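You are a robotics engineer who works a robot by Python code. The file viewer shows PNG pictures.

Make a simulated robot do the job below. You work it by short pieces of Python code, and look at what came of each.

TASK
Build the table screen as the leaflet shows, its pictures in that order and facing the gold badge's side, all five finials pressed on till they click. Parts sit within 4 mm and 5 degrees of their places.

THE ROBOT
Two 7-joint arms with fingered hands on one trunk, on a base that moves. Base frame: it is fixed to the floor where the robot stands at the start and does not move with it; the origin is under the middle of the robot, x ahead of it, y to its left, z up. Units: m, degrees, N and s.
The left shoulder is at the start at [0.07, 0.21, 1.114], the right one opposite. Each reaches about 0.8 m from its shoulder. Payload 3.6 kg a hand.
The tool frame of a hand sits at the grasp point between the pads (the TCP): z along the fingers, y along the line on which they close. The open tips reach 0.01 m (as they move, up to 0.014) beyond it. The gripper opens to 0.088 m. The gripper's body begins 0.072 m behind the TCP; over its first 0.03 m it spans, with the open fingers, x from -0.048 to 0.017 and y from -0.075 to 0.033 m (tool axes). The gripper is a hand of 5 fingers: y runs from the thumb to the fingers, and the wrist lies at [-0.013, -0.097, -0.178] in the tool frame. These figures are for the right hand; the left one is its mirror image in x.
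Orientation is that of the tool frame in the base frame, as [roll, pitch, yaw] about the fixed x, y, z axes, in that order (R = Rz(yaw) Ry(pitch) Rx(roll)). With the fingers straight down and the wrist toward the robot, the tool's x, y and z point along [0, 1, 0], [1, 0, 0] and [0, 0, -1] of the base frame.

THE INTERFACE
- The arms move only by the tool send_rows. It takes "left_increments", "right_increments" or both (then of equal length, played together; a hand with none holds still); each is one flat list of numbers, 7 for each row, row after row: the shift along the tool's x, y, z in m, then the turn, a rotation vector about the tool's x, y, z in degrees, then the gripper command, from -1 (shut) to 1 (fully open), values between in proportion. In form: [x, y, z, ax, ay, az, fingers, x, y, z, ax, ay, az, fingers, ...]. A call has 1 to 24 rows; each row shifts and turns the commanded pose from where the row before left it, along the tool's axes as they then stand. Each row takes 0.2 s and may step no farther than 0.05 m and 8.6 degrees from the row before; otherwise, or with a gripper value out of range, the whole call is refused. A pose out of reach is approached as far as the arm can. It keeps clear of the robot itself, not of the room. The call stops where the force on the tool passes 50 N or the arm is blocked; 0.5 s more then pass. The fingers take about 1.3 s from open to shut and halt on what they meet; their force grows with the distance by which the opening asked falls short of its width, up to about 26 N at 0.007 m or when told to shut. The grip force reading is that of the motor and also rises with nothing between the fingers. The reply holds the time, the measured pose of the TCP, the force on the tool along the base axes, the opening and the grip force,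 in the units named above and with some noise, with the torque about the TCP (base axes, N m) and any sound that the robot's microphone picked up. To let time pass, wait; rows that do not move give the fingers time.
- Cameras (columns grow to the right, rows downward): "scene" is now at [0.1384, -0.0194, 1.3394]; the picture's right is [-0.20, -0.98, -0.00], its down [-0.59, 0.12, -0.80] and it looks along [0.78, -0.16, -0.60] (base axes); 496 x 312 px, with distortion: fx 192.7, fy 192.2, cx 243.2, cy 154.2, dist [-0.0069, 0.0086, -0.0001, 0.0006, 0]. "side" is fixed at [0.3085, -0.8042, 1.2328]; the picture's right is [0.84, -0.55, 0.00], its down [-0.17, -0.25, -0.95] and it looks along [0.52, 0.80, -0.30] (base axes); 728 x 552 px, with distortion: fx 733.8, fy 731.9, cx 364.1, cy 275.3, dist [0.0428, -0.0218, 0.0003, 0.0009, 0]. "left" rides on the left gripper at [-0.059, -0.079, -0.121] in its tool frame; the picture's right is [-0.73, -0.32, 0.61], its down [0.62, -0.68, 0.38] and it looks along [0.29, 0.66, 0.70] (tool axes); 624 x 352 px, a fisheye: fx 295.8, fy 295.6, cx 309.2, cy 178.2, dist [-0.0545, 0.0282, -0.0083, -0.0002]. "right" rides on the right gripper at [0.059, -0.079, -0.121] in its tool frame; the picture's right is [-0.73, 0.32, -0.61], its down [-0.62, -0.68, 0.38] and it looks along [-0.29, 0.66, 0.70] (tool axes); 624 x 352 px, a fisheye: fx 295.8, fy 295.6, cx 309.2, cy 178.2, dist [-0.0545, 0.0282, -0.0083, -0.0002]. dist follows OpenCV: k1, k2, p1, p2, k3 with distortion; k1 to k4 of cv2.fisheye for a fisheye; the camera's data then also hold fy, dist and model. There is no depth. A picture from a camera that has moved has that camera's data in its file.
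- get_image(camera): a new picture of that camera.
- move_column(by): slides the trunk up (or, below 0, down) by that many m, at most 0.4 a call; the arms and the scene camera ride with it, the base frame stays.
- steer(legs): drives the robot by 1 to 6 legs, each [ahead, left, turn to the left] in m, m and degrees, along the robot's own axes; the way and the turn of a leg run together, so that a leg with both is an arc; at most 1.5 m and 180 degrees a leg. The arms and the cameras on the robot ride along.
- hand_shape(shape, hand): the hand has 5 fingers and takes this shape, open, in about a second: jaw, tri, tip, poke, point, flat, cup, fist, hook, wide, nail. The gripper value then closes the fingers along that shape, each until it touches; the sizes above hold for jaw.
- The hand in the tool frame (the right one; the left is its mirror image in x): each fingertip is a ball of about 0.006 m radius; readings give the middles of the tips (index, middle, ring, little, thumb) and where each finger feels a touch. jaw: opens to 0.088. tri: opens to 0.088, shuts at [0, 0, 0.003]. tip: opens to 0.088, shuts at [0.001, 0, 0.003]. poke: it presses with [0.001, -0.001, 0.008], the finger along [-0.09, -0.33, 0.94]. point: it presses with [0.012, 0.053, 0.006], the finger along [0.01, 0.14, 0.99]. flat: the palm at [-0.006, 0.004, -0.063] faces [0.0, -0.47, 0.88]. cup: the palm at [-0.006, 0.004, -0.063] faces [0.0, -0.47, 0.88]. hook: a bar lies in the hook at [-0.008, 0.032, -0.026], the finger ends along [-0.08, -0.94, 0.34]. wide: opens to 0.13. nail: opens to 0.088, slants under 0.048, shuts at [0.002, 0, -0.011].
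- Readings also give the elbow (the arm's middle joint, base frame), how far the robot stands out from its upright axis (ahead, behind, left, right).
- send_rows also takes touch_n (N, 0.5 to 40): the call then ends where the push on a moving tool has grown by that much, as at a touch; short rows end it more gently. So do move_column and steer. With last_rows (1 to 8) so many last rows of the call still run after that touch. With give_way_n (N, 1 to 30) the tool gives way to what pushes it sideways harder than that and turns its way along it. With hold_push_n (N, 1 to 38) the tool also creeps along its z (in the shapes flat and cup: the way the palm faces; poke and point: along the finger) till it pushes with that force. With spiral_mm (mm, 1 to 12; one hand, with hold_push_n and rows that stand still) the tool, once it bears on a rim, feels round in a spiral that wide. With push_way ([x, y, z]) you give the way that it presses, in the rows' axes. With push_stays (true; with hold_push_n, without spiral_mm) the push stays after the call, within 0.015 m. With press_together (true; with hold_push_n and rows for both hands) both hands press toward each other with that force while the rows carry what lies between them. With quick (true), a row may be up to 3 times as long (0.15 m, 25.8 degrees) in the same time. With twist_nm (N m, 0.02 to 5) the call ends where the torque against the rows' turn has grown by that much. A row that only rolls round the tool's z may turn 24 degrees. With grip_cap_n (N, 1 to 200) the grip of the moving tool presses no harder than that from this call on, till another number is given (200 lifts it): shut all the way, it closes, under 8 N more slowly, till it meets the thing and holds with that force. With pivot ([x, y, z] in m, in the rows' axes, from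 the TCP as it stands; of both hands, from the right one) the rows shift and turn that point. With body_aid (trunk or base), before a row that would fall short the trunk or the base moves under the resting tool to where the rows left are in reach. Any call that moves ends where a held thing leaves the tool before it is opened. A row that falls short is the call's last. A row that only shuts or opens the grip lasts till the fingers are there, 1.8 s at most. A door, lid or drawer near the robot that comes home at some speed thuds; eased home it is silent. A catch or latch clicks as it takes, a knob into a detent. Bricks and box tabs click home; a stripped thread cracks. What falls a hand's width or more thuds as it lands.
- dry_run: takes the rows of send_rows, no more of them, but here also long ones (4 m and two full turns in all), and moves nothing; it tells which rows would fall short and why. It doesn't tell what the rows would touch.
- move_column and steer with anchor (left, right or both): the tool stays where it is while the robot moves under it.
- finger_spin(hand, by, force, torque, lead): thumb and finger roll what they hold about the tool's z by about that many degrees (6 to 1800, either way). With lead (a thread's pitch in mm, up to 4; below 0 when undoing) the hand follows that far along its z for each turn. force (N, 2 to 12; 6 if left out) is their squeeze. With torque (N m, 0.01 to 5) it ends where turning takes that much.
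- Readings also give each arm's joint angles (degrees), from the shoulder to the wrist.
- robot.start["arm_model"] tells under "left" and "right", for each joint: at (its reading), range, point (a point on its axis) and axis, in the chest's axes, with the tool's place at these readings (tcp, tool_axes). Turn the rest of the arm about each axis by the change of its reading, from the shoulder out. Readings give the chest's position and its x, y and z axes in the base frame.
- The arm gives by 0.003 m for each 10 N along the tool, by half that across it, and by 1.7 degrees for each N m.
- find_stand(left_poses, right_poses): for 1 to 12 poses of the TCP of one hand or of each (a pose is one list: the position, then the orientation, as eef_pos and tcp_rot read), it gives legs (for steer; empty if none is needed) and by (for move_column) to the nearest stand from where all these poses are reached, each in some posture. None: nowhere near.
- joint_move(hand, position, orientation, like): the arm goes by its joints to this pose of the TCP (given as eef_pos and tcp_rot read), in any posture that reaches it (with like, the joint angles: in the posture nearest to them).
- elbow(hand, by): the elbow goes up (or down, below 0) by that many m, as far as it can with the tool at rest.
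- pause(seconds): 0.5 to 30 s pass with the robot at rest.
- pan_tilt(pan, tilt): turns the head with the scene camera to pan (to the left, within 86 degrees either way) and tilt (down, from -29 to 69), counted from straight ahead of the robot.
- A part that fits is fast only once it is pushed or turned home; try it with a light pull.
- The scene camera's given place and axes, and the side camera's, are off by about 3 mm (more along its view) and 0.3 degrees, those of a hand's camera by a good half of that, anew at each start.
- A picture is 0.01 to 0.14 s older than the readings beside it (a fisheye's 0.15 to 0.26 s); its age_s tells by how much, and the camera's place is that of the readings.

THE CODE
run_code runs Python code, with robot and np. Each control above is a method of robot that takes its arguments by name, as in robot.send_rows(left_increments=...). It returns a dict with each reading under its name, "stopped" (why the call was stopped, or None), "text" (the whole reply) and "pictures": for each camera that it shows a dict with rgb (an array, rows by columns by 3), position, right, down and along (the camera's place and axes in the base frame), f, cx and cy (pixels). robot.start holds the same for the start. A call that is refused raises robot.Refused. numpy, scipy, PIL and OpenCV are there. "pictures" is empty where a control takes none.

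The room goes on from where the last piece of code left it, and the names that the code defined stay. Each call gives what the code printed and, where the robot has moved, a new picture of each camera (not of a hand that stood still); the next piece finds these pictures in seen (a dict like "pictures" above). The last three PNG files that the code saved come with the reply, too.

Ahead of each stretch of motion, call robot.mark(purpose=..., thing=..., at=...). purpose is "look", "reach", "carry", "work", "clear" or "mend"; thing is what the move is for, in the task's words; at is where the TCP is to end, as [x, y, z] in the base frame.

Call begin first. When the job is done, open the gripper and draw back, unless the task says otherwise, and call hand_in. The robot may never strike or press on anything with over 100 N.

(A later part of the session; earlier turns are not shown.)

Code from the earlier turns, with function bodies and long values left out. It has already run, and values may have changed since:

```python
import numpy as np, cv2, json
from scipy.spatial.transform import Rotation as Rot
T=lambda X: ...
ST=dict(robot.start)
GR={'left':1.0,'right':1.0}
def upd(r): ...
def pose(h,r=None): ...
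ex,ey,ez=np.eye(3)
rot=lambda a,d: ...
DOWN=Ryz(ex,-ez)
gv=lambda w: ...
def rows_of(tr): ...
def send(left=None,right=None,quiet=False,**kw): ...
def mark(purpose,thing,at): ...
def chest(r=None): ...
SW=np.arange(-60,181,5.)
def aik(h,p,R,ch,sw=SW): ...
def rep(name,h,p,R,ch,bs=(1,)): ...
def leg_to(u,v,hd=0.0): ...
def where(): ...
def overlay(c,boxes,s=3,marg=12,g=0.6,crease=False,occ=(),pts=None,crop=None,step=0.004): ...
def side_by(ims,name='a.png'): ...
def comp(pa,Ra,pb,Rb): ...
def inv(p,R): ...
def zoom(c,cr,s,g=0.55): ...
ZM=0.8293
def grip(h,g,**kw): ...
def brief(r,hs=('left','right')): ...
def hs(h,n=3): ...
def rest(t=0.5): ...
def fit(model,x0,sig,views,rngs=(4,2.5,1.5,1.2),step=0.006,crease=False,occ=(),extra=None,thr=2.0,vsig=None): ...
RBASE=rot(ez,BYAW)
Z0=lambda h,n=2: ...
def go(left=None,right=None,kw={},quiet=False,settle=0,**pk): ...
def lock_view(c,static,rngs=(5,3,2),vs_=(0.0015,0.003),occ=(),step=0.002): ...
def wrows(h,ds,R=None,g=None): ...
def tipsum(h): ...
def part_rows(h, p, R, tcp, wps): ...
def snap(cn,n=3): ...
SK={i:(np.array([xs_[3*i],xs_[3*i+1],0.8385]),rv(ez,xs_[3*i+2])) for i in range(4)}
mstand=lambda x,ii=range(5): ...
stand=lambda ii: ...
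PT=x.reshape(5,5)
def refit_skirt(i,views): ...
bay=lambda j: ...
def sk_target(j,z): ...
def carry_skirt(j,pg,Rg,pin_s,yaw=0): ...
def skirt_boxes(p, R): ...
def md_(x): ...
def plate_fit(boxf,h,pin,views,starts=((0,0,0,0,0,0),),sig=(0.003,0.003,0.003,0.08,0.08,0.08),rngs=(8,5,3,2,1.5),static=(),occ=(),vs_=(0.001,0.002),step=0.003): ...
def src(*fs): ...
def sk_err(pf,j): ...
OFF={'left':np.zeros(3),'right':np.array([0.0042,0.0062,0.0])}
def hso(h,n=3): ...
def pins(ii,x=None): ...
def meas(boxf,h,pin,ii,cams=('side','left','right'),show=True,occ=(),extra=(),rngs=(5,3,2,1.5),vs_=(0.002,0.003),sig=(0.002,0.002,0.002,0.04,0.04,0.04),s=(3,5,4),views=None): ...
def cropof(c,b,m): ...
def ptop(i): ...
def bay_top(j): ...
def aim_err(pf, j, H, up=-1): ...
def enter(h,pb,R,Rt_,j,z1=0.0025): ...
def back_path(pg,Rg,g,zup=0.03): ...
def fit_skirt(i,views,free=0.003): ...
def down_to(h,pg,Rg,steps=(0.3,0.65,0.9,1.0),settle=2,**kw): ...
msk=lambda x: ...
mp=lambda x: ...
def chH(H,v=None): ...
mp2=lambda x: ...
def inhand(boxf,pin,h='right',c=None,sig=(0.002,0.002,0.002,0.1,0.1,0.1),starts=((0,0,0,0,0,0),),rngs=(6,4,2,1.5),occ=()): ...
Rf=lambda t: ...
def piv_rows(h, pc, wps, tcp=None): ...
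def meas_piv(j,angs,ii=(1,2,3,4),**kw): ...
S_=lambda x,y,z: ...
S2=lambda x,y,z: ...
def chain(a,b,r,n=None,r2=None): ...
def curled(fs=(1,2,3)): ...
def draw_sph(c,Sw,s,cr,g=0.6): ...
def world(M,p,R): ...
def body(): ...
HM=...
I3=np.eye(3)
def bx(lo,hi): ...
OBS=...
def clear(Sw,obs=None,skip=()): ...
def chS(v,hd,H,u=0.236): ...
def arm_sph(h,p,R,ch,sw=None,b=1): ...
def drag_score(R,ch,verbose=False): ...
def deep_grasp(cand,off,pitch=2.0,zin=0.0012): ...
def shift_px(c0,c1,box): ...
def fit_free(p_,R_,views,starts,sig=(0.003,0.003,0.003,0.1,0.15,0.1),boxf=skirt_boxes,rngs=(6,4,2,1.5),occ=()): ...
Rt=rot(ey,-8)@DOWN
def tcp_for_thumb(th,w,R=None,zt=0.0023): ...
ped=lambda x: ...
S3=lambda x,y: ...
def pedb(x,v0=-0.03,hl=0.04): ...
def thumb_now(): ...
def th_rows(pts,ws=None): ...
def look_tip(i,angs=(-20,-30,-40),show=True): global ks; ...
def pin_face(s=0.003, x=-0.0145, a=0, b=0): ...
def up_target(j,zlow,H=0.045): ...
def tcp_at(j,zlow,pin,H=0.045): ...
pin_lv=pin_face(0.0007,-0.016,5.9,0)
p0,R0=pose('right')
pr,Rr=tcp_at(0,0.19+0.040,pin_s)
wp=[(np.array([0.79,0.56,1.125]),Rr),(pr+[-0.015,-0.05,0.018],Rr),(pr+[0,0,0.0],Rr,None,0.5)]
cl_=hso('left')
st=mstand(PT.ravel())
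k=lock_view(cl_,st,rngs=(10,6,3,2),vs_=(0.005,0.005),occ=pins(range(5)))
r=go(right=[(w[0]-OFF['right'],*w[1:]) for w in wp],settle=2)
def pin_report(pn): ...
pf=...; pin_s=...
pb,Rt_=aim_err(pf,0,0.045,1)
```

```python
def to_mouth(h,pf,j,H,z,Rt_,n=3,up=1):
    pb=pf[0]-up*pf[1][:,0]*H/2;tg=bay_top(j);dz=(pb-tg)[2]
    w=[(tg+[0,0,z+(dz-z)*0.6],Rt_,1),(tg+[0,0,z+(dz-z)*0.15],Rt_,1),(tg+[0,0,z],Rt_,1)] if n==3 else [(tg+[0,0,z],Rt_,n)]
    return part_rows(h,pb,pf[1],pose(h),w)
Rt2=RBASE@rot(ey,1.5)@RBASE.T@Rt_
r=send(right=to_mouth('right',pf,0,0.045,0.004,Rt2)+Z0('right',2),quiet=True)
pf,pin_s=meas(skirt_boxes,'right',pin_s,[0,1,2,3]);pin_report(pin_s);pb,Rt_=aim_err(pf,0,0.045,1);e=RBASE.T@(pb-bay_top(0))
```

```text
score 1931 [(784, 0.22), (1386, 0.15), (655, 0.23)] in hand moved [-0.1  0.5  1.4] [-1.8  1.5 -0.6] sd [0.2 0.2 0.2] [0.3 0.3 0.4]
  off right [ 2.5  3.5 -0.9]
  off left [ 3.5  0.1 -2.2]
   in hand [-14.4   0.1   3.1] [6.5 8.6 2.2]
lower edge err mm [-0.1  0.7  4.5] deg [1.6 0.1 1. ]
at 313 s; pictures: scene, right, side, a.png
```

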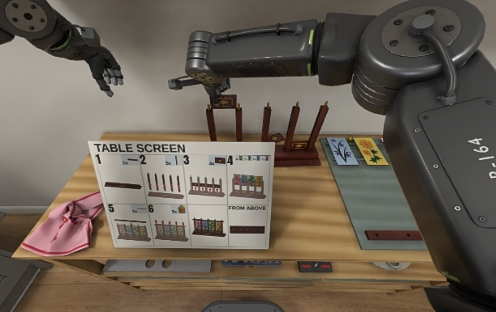

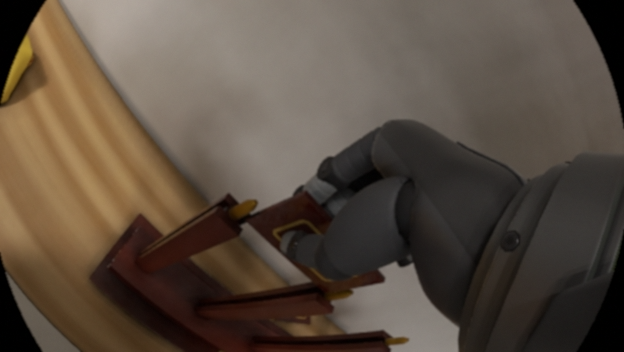

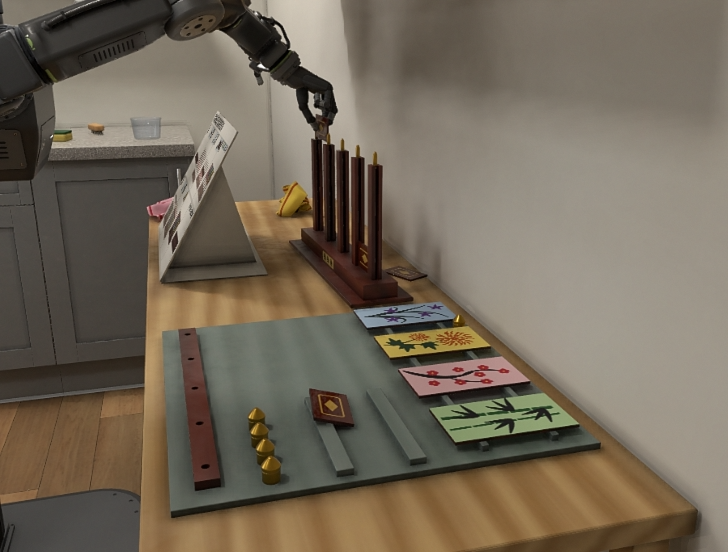

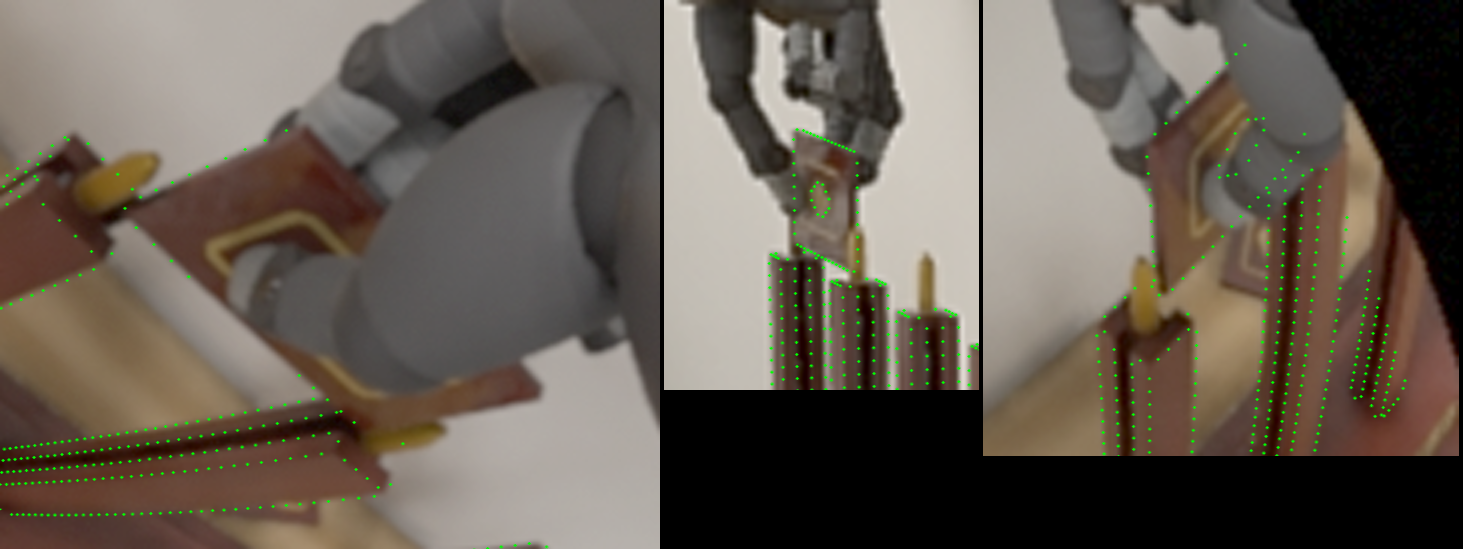

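```python
tg=bay_top(0)
r=send(right=part_rows('right',pb,pf[1],pose('right'),[(tg+[0,0,0.002],Rt_,1),(tg+[0,0,-0.014],Rt_,4)])+Z0('right',2),touch_n=2.0);tipsum('right')
pf,pin_s=meas(skirt_boxes,'right',pin_s,[0,1,2,3]);pin_report(pin_s);pb,Rt_=aim_err(pf,0,0.045,1);e=RBASE.T@(pb-bay_top(0))
```

```text
t=314.9 stop=None
 r p=[0.8503 0.7653 1.0538] y=[0.989 0.095 0.114] z=[ 0.127 -0.142 -0.982] F=[-0.9  0.8  0. ] w=0.0042 gf=6 xx--x el=[0.59 0.52 1.28] q=112 -1 -114 74 73 -66 75
 {'right_mean force': [-0.1, -0.08, -0.18]}
314.9 idx [6.7 4.6 2.3] mid [-8.2  5.2  2.6] th [ 0.9 -7.5  1.8] w 4.2 gf 5.8
score 1924 [(792, 0.2), (1352, 0.15), (610, 0.22)] in hand moved [-0.2 -0.2 -0.6] [-0.2 -0.5 -0.2] sd [0.2 0.3 0.2] [0.5 0.4 0.6]
  off right [1.5 2.8 0.3]
  off left [ 3.3  0.4 -2.2]
   in hand [-14.6  -0.1   2.5] [6.3 8.1 2. ]
lower edge err mm [ -0.6   0.3 -14.2] deg [-0.6 -0.5  0. ]
at 315 s; pictures: scene, right, side, a.png
```

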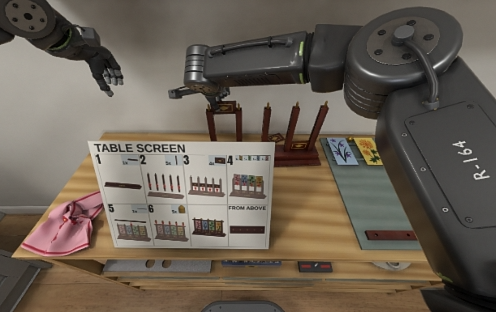

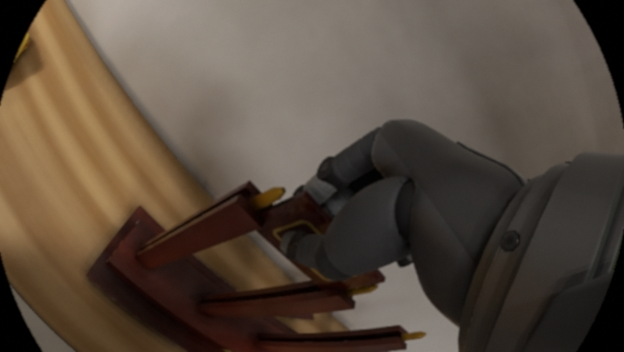

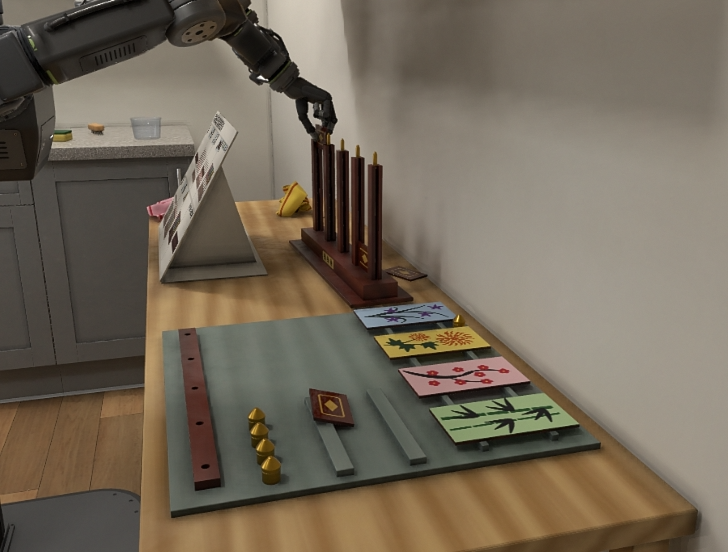

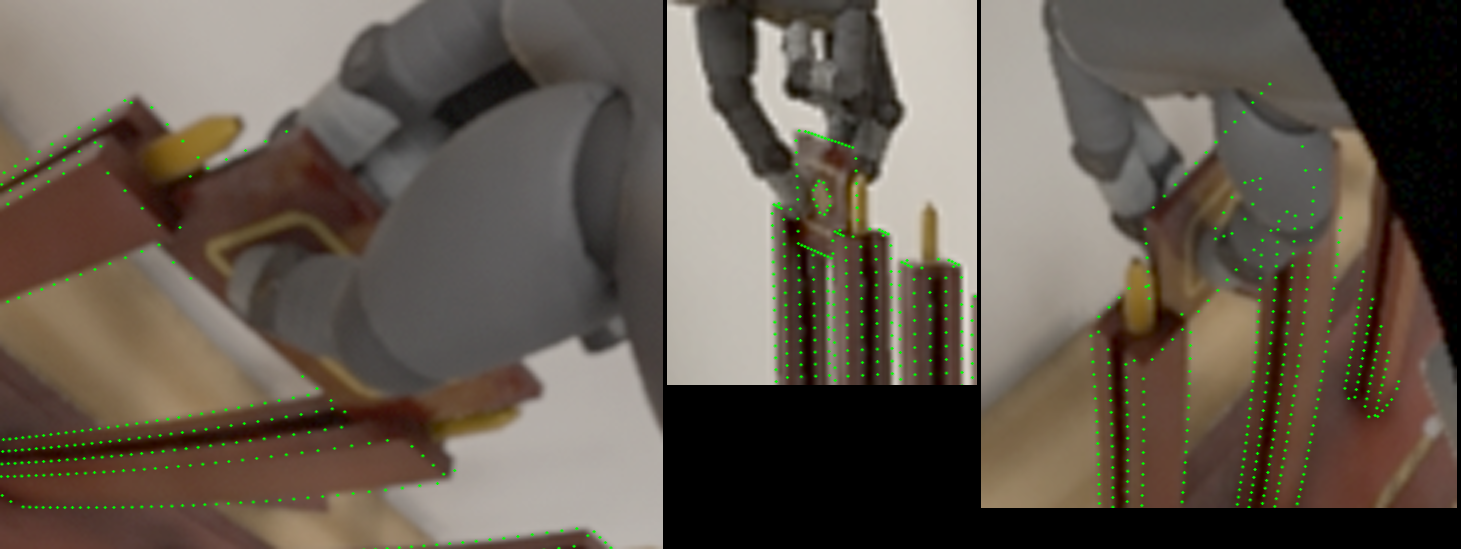

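```python
tg=bay_top(0);p0,R0=pose('right');pc=pf[0]+pf[1][:,1]*0.0146
dl=RBASE@[0.0005,-0.0003,0];Rl=RBASE@rot(ey,1.5)@rot(ex,2.3)@RBASE.T
print('roll check',(Rl@R0)[:,2],R0[:,2])
rows=part_rows('right',pc,I3,(p0,R0),[(pc+dl+[0,0,-0.008],I3,1),(pc+dl+[0,0,-0.046],I3,2),(pc+dl+[0,0,-0.062],Rl,2)])
mark('carry','skirt',p0+[0,0,-0.098])
r=send(right=rows+Z0('right',2));tipsum('right')
pf,pin_s=meas(skirt_boxes,'right',pin_s,[0,1,2,3],show=False);pin_report(pin_s);pb,Rt_=aim_err(pf,0,0.045,1)
kl=plate_fit.views[2];p_,R_=pose('right');Sw=world(HM['tri'],p_+OFF['right'],R_)
print([(k,round(clear(Sw,{k:OBS[k]})[0]*1000)) for k in ('post0','pin0','post1','pin1','leaflet')])
side_by([zoom(kl,(470,0,624,140),6,0.6),zoom(meas.views[1],(200,40,380,220),5,0.6)],'a.png')
```

```text
roll check [ 0.0987 -0.1043 -0.9896] [ 0.1265 -0.1425 -0.9817]
t=316.4 stop=None
 r p=[0.8494 0.7646 0.9934] y=[0.992 0.09  0.09 ] z=[ 0.099 -0.1   -0.99 ] F=[ 0.3 -0.4  0.4] w=0.0042 gf=6 xx--x el=[0.6  0.51 1.24] q=105 -0 -114 74 66 -64 79
 {'right_mean force': [0.08, 0.6, 0.01]}
316.4 idx [6.7 4.6 2.3] mid [-8.2  5.2  2.6] th [ 0.9 -7.5  1.8] w 4.2 gf 6.1
score 1635 [(672, 0.21), (1301, 0.17), (485, 0.28)] in hand moved [-0.8 -0.2 -0. ] [ 0.  -1.2  1. ] sd [0.5 1.2 0.3] [0.7 0.6 1. ]
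  off right [ 2.9  2.7 -1.1]
  off left [ 2.9 -0.2 -2.2]
   in hand [-15.4  -0.3   2.5] [6.2 6.9 3. ]
lower edge err mm [ -0.8  -0.8 -76.4] deg [ 0.6  0.9 -1.2]
[('post0', 5), ('pin0', 4), ('post1', 10), ('pin1', 18), ('leaflet', 52)]
at 316 s; pictures: scene, right, side, a.png
```

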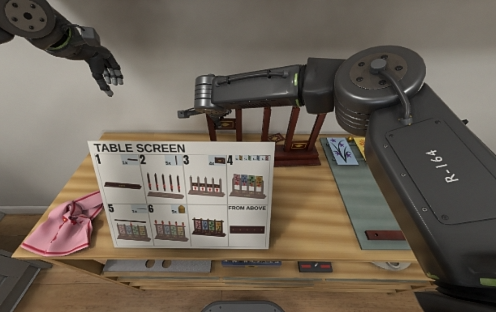

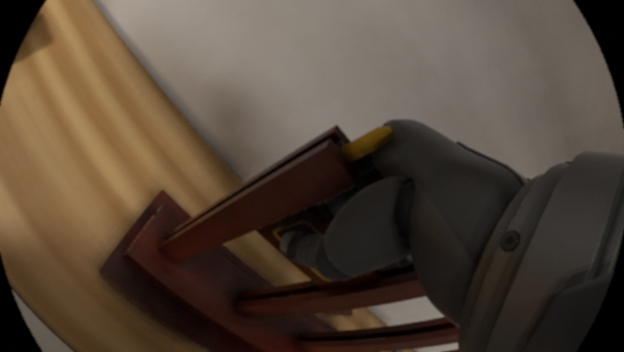

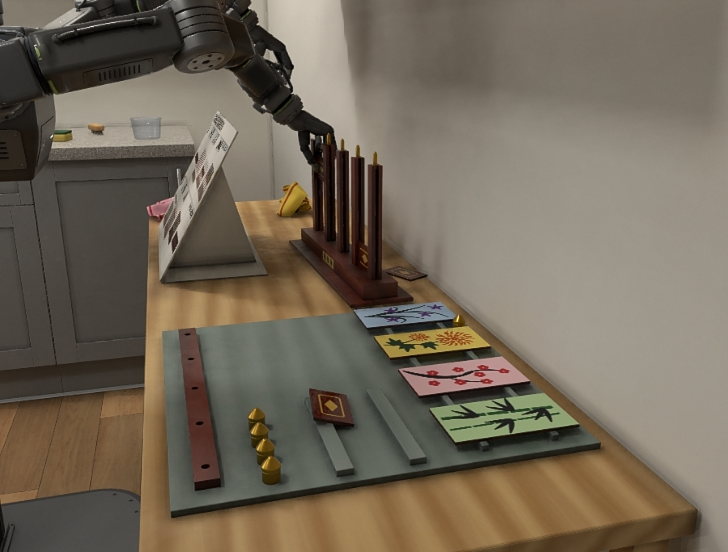

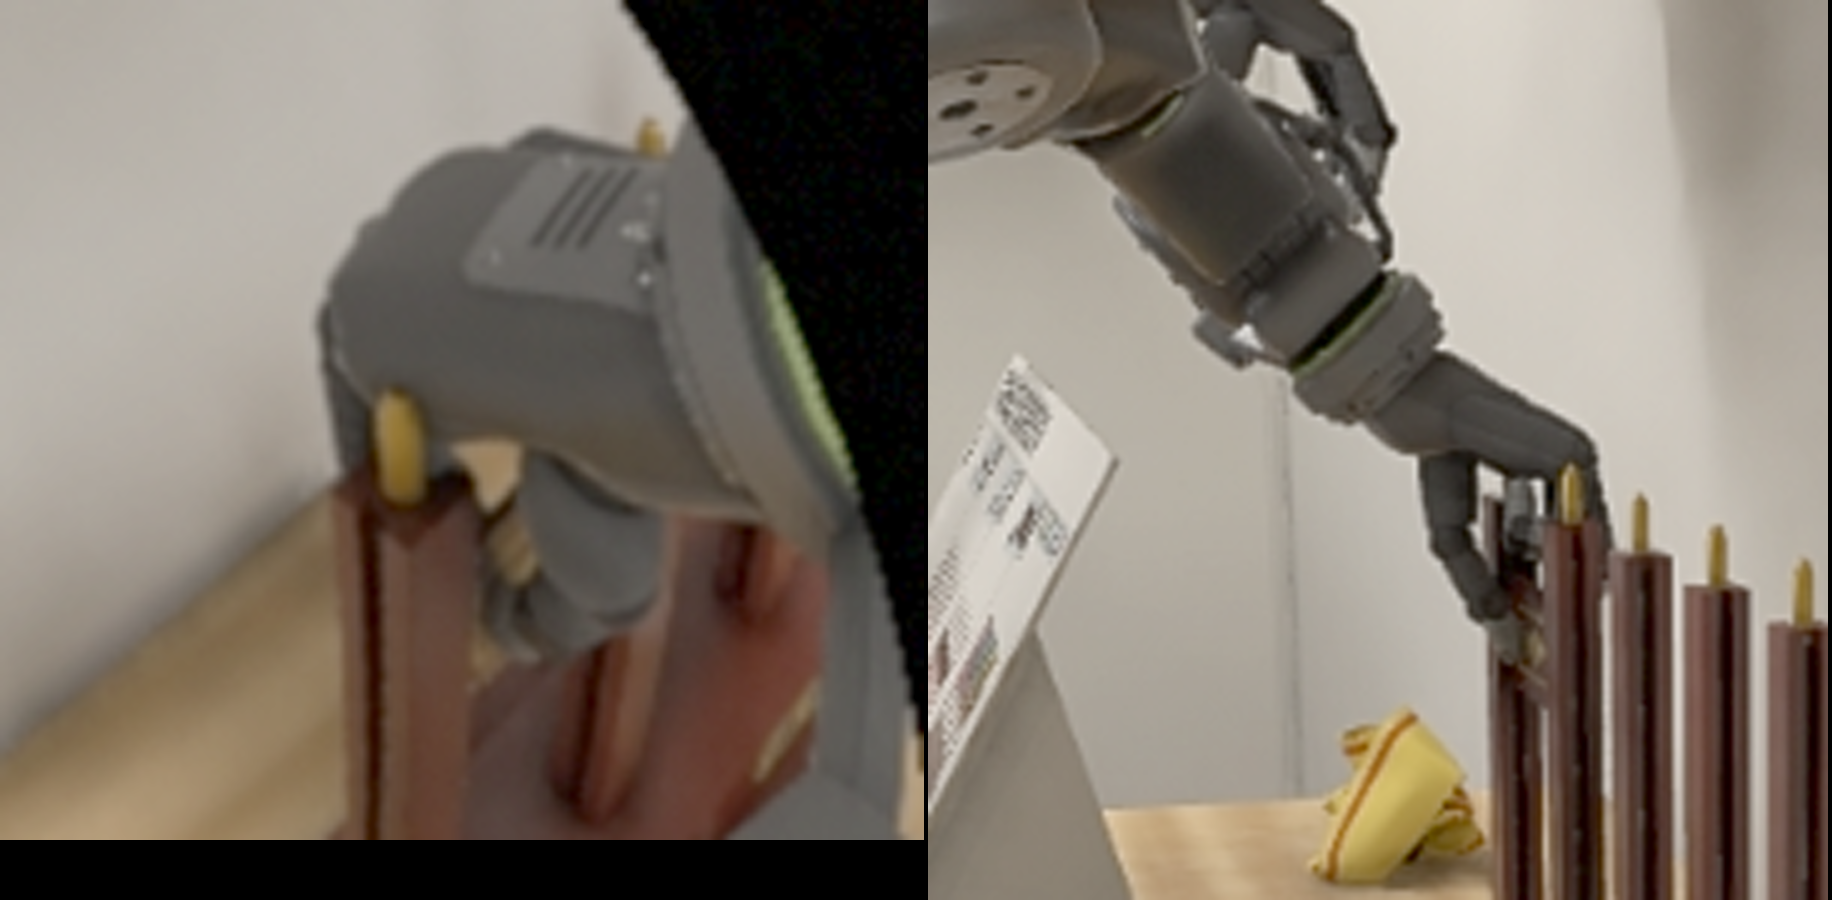

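```python
p0,R0=pose('right');pc=pf[0]+pf[1][:,1]*0.015;dl=RBASE@[0.0005,0.0003,0];Rl=RBASE@rot(ex,2.0)@RBASE.T
r=send(right=part_rows('right',pc,I3,(p0,R0),[(pc+dl+[0,0,-0.010],Rl,2),(pc+dl+[0,0,-0.042],Rl,6)]),touch_n=1.5);tipsum('right')
a=arm_sph('right',*pose('right'),chest());print('elbow',T(ST['right_elbow']))
if not r['stopped']:
    p0,R0=pose('right');mark('clear','skirt',p0+[0,0,0.14])
    r=grip('right',gv(0.014));tipsum('right')
    r=rest(0.5);print(r.get('heard'))
cs_=snap('side',3);cl_=hso('left');cr_=hso('right');pk=up_target(0,0)
side_by([overlay(cs_,skirt_boxes(*pk),s=5,crop=(200,60,400,270)),overlay(cl_,skirt_boxes(*pk),s=5,crop=(470,0,624,210))],'a.png')
```

```text
t=318.5 stop=None
 r p=[0.85   0.7656 0.9519] y=[0.992 0.09  0.089] z=[ 0.094 -0.062 -0.994] F=[ 0.3 -1.3 -0.3] w=0.0044 gf=6 xx--x el=[0.61 0.51 1.22] q=100 0 -115 74 61 -60 83
318.5 idx [8.1 5.  3.4] mid [-8.2  5.2  2.6] th [ 0.  -7.8  2.4] w 4.4 gf 6.0
elbow [0.6074 0.5082 1.2198]
t=320.1 stop=None
 r p=[0.8499 0.7656 0.9519] y=[0.992 0.09  0.089] z=[ 0.094 -0.062 -0.994] F=[ 0.5 -0.4  0.4] w=0.0153 gf=0  el=[0.61 0.51 1.22] q=100 0 -115 74 61 -60 83
 {'right_mean force': [-0.18, -1.03, 0.49]}
320.1 idx [ 6.9 11.7  3.1] mid [-6.4 13.   2.7] th [  0.6 -13.    2.4] w 15.3 gf 0.1
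None
at 321 s; pictures: scene, right, side, a.png
```

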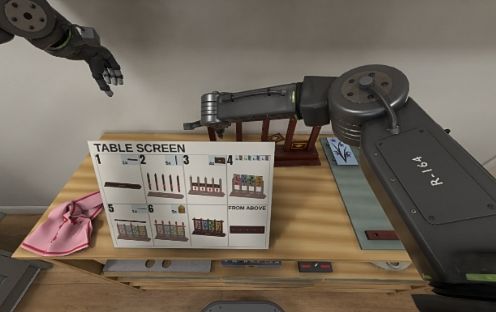

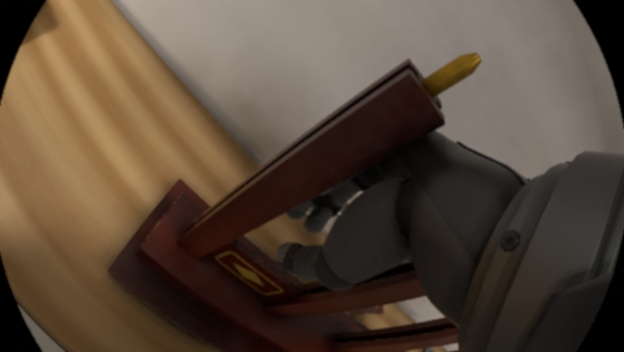

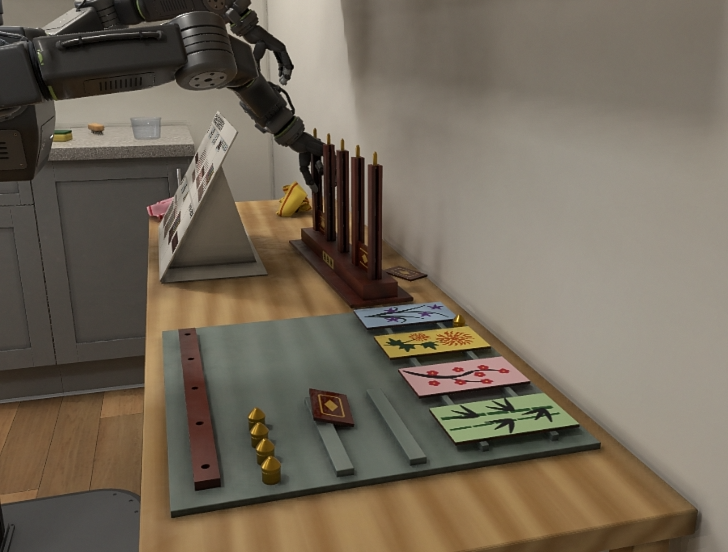

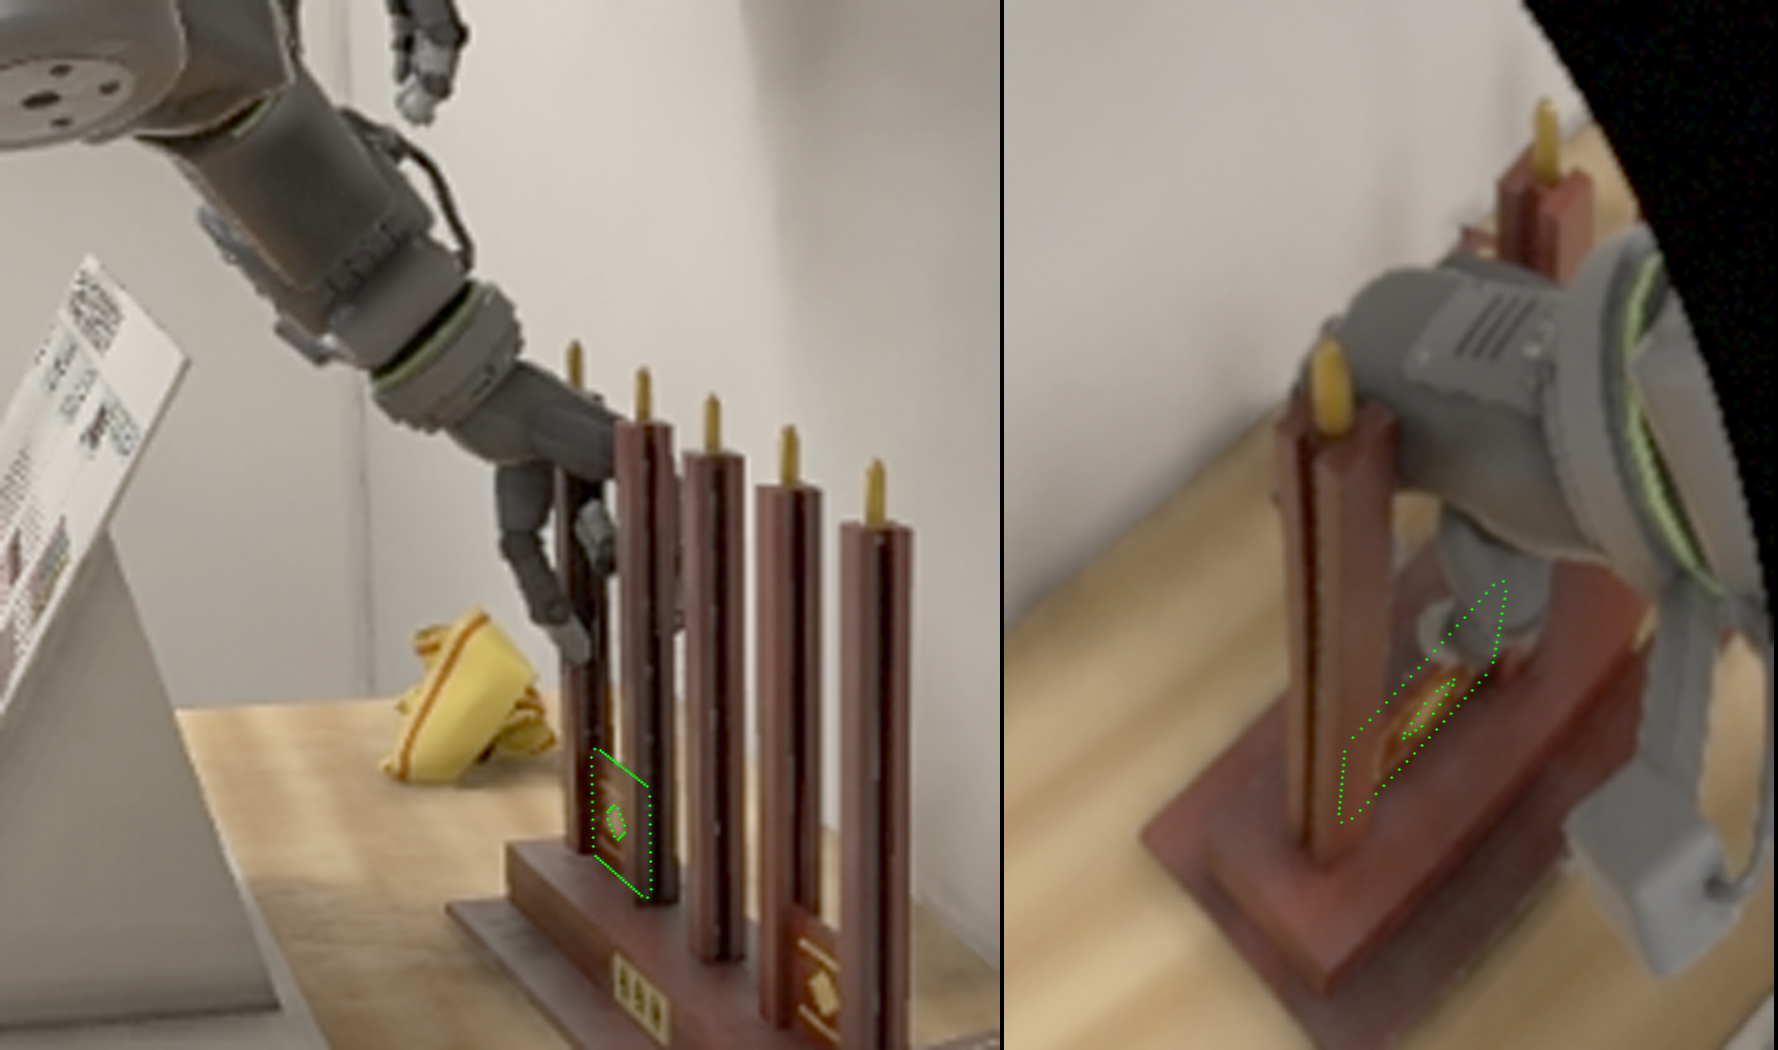

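```python
p0,R0=pose('right');g=gv(0.03)
up=[(p0+[0,-0.0008,0.02],RBASE@rot(ex,1.5)@RBASE.T@R0,gv(0.015),0.5),(p0+[0,-0.0008,0.085],RBASE@rot(ex,1.5)@RBASE.T@R0,gv(0.015),0.7),(p0+[-0.003,-0.002,0.14],R0,gv(0.02))]
r=go(right=up,quiet=True,kw=dict(grip_cap_n=6))
Rp=rot(ez,0)@DOWN;g=gv(0.066)
pg=np.array([0.7335-0.0392,0.0576,ZM+0.0075+0.003])
wp=[(np.array([0.79,0.70,1.125]),R0,gv(0.03)),(np.array([0.73,0.42,1.06]),Rp,g),(pg+[0.005,0.04,0.08],Rp,g),(pg+[0,0,0.035],Rp,g,0.5)]
for w in wp: rep('w','right',w[0],w[1],chest())
mark('mend','skirt',pg)
r=go(right=wp,settle=2);tipsum('right')
cr_=hs('right',4)
cand=fit_free(*SK[0],[cr_],[(a,b,0,0,0,0) for a in (-0.003,0.003) for b in (-0.004,0.004)],sig=(0.004,0.004,0.002,0.03,0.03,0.03),rngs=(8,5,3,2))
x=fit(pedb,[cand[0][0]-0.016,0.0173,cand[0][2]-0.8389,0],[0.003,0.0001,0.0003,0.003],[cr_],rngs=(4,3,2,1.5),step=0.002,thr=0.6);print('rest',x,fit.info)
p_,R_=pose('right');tw=p_+np.array(ST['right_fingertips'])@R_.T;print(tw[[0,1,4]])
side_by([overlay(cr_,skirt_boxes(*cand)+pedb(x),s=4,marg=30,pts=tw[[0,1,4]])],'a.png')
```

```text
w L0.44 |- sw 110..165 b135 m23 q134 12 -123 97 87 -57 80
w L0.34 |- sw 85..140 b105 m21 q-41 114 45 122 74 -58 59
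w L0.50 |- sw 40..180 b110 m46 q-17 94 -4 77 114 -35 -23
w L0.54 |- sw 25..180 b105 m42 q42 84 -62 62 119 -38 -38
t=327.6 stop=None
 r p=[0.695  0.058  0.8717] y=[ 1.    -0.     0.007] z=[ 0.007  0.005 -1.   ] F=[-0.6  0.5 -0.2] w=0.0632 gf=0  el=[0.36 0.18 1.17] q=92 84 -120 64 130 -33 -42
 {'right_mean force': [0.0, 0.08, 0.12]}
327.6 idx [ 7.2 38.4  2.8] mid [-7.4 38.7  3.2] th [ -0.2 -39.3   1.3] w 63.2 gf 0.0
score 65 [(76, 0.11)] [0.7015 0.0582 0.8381] [-1.2 14.3 -8.2]
rest [ 0.6861  0.0173 -0.0008 -0.0009] [(98, 0.1)]
[[0.7334 0.0652 0.8692]
 [0.7337 0.0506 0.8687]
 [0.6557 0.0578 0.8701]]
at 328 s; pictures: scene, right, side, a.png
```

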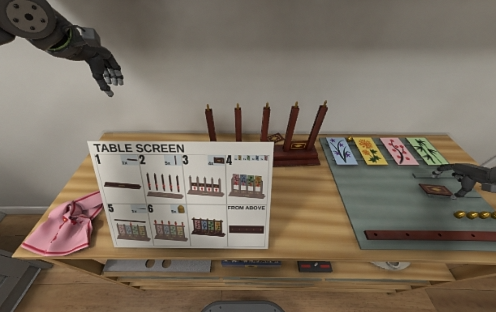

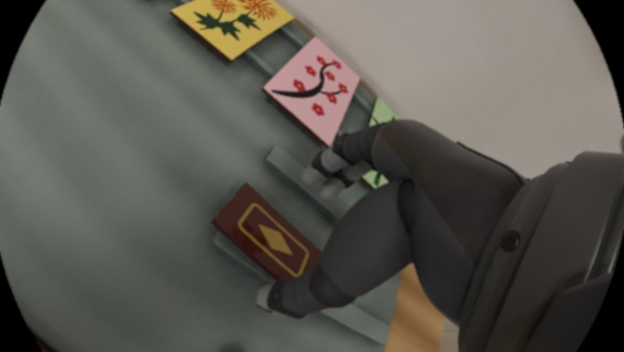

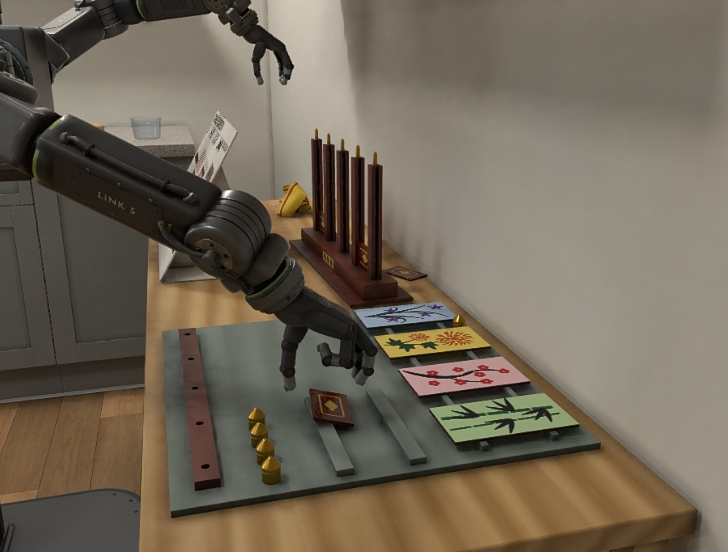

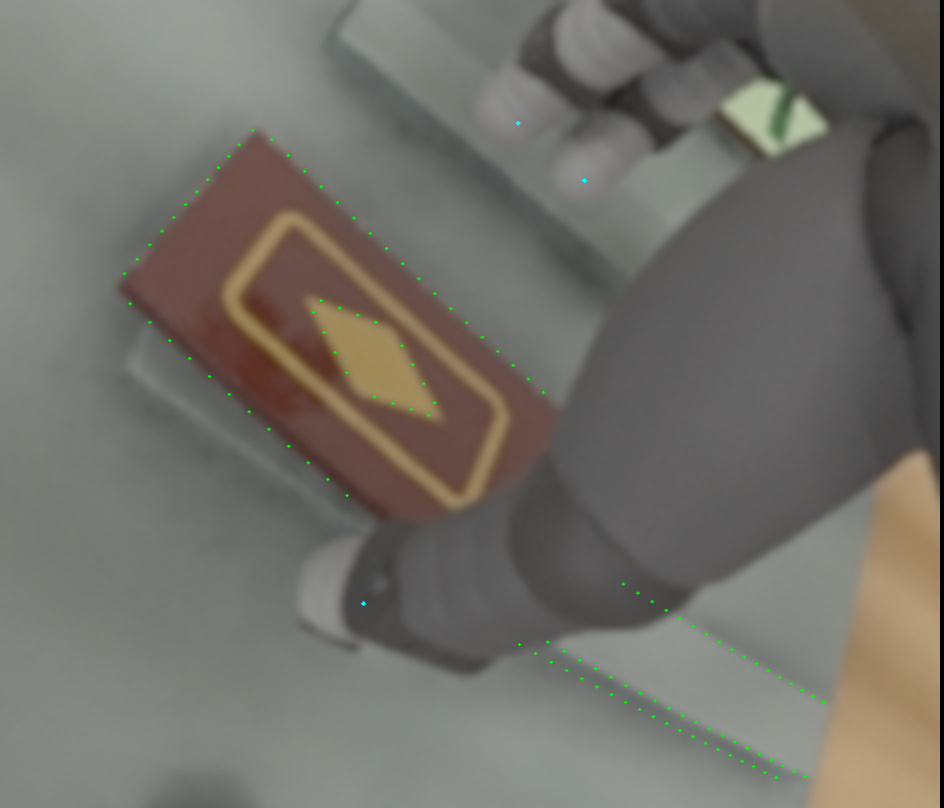

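```python
SK[0]=cand;zm=ZM+x[2];up_=x[0]
def fing_now():
    p,R=pose('right');return p+R@np.array(ST['right_fingertips'])[:2].mean(0)
f0=fing_now();v_=cand[0][1]
pts=[(0.7335,0.028),(0.7335,0.016),(0.7335,0.0095),(0.7325,0.0074),(0.728,0.0072),(0.7232,0.0072),(0.7185,0.0072),(0.7215,0.0085),(0.7232,0.010),(0.7225,0.010),(0.7185,0.010),(up_+0.0286,0.010),(up_+0.0286,0.010)]
P=np.array([f0]+[[u,v_,zm+h_] for u,h_ in pts])
r=send(right=wrows('right',np.diff(P,axis=0)),touch_n=4)
p0,R0=pose('right');g=gv(0.046)
pg=tcp_for_thumb(np.array([up_-0.0086-0.0082,v_+0.0155,zm+0.027]),0.046)
r=send(right=rows_of([(p0,R0,GR['right']),(p0+[0.003,0,0.004],R0,GR['right']),(p0+[0.008,0.003,0.014],R0,GR['right']),((p0+pg)/2+[0.008,0.003,0.012],rot(ey,-4)@DOWN,gv(0.056)),(pg,Rt,g)])+[[0,0,0,0,0,0,g]]*3);tipsum('right')
cr_=hs('right',4);SK[0]=(np.array([up_,v_,zm+0.0092]),I3);cand=fit_skirt(0,[cr_]);print(((thumb_now()-cand[0])*1000).round(1))
x=fit(pedb,[up_,0.0173,cand[0][2]-0.8385,0],[0.003,0.0001,0.0003,0.003],[cr_],rngs=(3,2,1.5),step=0.002,thr=0.6);print('rest',((x[0]-cand[0][0])*1000).round(1),fit.info)
side_by([overlay(cr_,skirt_boxes(*cand)+pedb(x),s=4,marg=30)],'a.png')
```

```text
t=331.0 stop=None
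 r p=[0.6759 0.0596 0.8398] y=[ 1.    -0.     0.005] z=[ 0.005  0.005 -1.   ] F=[ 0.9 -0.2 -0.2] w=0.0634 gf=0  el=[0.36 0.18 1.16] q=85 85 -118 65 138 -29 -49
t=332.9 stop=None
 r p=[0.6968 0.0728 0.8621] y=[ 0.991 -0.001  0.134] z=[ 0.134 -0.002 -0.991] F=[-0.8  0.1 -0.4] w=0.0459 gf=0  el=[0.34 0.18 1.16] q=85 88 -116 71 139 -22 -50
 {'right_mean force': [0.34, 0.15, 0.47]}
332.9 idx [ 7.  29.2  2.9] mid [-7.1 28.7  2.7] th [  0.3 -29.3   1.8] w 45.9 gf 0.0
skirt 0 [-0.1 -2.5 -0.4  0.8] [(44, 0.13)]
[-17.9  17.5  17.9]
rest -0.8 [(92, 0.08)]
at 333 s; pictures: scene, right, side, a.png
```

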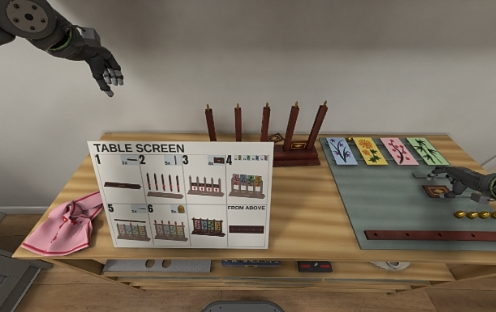

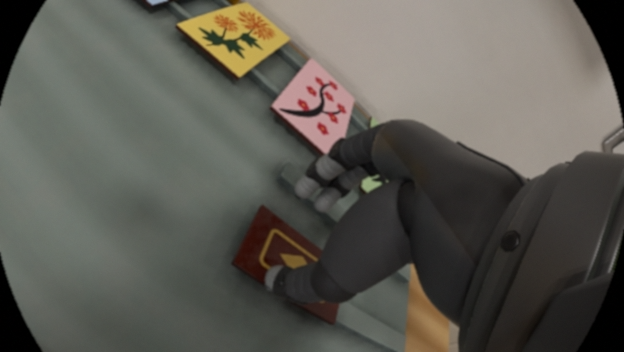

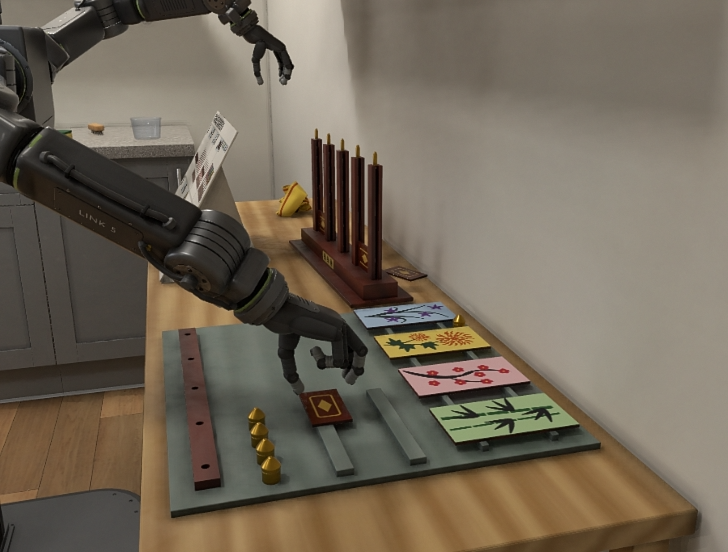

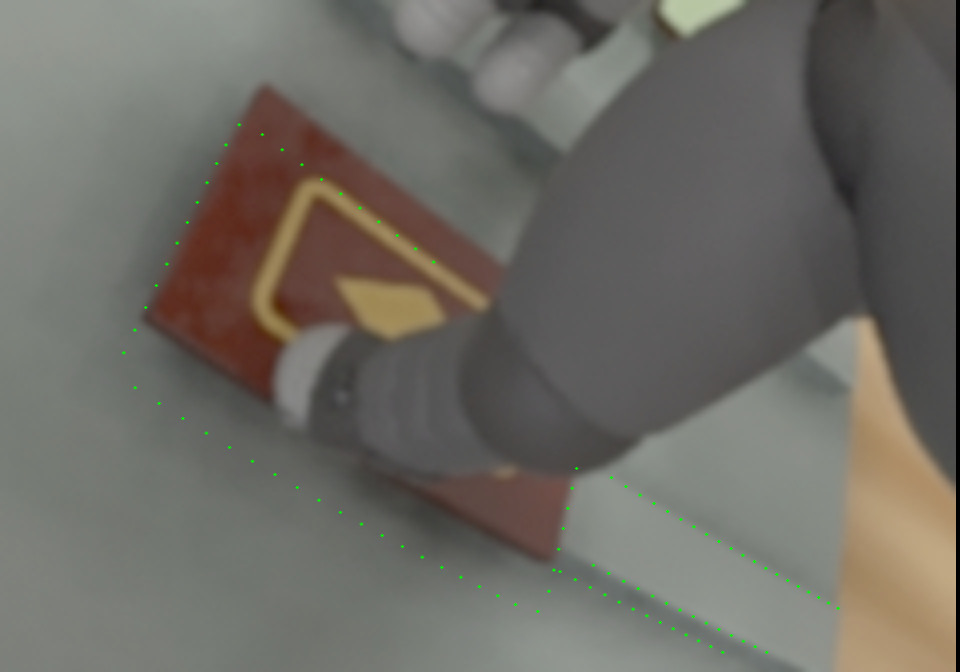

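```python
SK[0]=(np.array([up_+0.007,v_-0.002,zm+0.0092]),I3);cand=fit_skirt(0,[cr_]);print(cand[0],((thumb_now()-cand[0])*1000).round(1),'rest',((x[0]-cand[0][0])*1000).round(1))
p_,R_=pose('right');tw=p_+np.array(ST['right_fingertips'])@R_.T;print(((tw-cand[0])[[0,1,4]]*1000).round(1))
side_by([overlay(cr_,skirt_boxes(*cand)+pedb(x),s=4,marg=30)],'a.png')
```

```text
skirt 0 [ 1.1 -0.4 -6.3  1.1] [(57, 0.11)]
[0.6942 0.0558 0.8388] [-26.2  17.3  17.5] rest -9.0
[[ 32.   24.   24.3]
 [ 31.4   9.9  24.4]
 [-26.2  17.3  17.5]]
at 333 s; pictures: a.png
```

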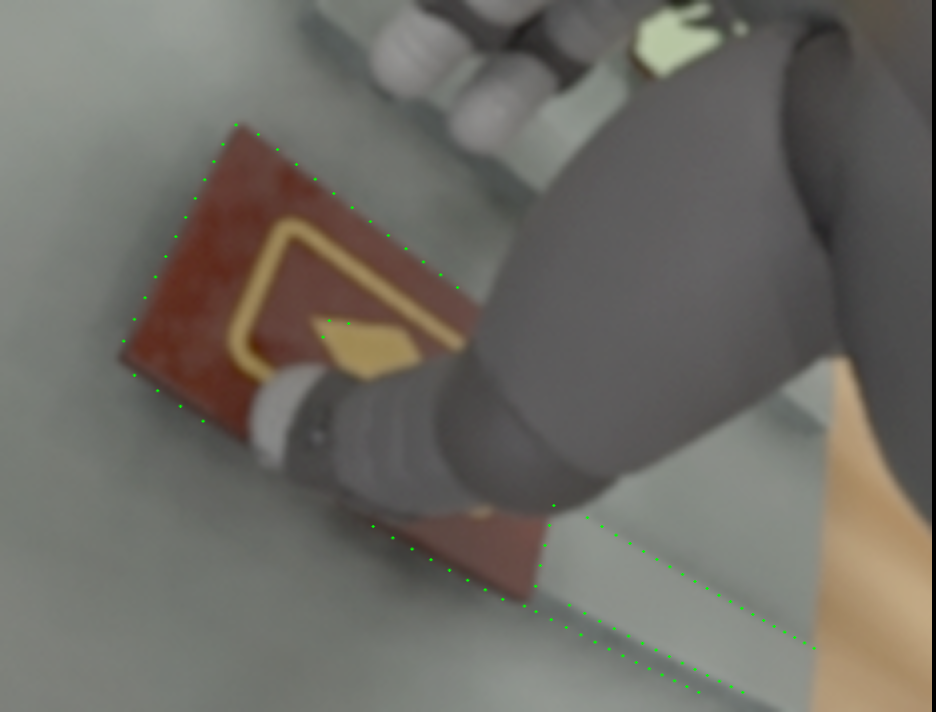

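```python
SK[0]=cand;up_=x[0];zm=cand[0][2]-0.0092;v_=cand[0][1]
def tcp_for_fing(f,R):return np.array(f)-R@np.array(ST['right_fingertips'])[:2].mean(0)
p0,R0=pose('right');g=GR['right'];ue=cand[0][0]+0.0225+0.006;Rp=rot(ey,-1)@DOWN;uf=up_+0.0005+0.0225+0.006
W=[(ue+0.004,v_+0.006,0.024,rot(ey,-4)@DOWN),(ue+0.0035,v_,0.014,Rp),(ue+0.003,v_,0.0098,Rp),(ue,v_,0.0095,Rp),((ue+uf)/2,v_,0.0095,Rp),(uf,v_,0.0095,Rp),(uf,v_,0.0095,Rp),(uf+0.003,v_,0.012,Rp),(uf+0.006,v_+0.004,0.026,Rp)]
tr=[(p0,R0,g)]+[(tcp_for_fing([u,v,zm+h_],R),R,g) for u,v,h_,R in W]
pg=tcp_for_thumb(np.array([up_-0.0086-0.0082,v_+0.0155,zm+0.024]),0.046)
tr+=[((tr[-1][0]+pg)/2+[0.002,0,0.004],rot(ey,-5)@DOWN,g),(pg,Rt,g)]
r=send(right=rows_of(tr)+Z0('right',3));tipsum('right')
cr_=hs('right',4);SK[0]=(np.array([up_+0.002,v_,zm+0.0092]),I3);cand=fit_skirt(0,[cr_]);print(((thumb_now()-cand[0])*1000).round(1))
x=fit(pedb,[up_,0.0173,cand[0][2]-0.8385,0],[0.003,0.0001,0.0003,0.003],[cr_],rngs=(3,2,1.5),step=0.002,thr=0.6);print('rest',((x[0]-cand[0][0])*1000).round(1),fit.info)
side_by([overlay(cr_,skirt_boxes(*cand)+pedb(x),s=4,marg=30)],'a.png')
```

```text
t=335.8 stop=None
 r p=[0.6976 0.0716 0.8596] y=[ 0.99  -0.002  0.143] z=[ 0.143  0.001 -0.99 ] F=[ 0.2  0.5 -0.7] w=0.0461 gf=0  el=[0.34 0.18 1.16] q=83 88 -114 70 143 -22 -54
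 {'right_mean force': [0.16, 0.14, 0.22]}
335.8 idx [ 7.  29.2  2.9] mid [-7.1 28.7  2.7] th [ -0.3 -30.    1.9] w 46.1 gf 0.1
skirt 0 [ 1.8  2.4 -4.8  0.1] [(50, 0.23)]
[-20.7  13.2  14.5]
rest -2.7 [(91, 0.09)]
at 336 s; pictures: scene, right, side, a.png
```

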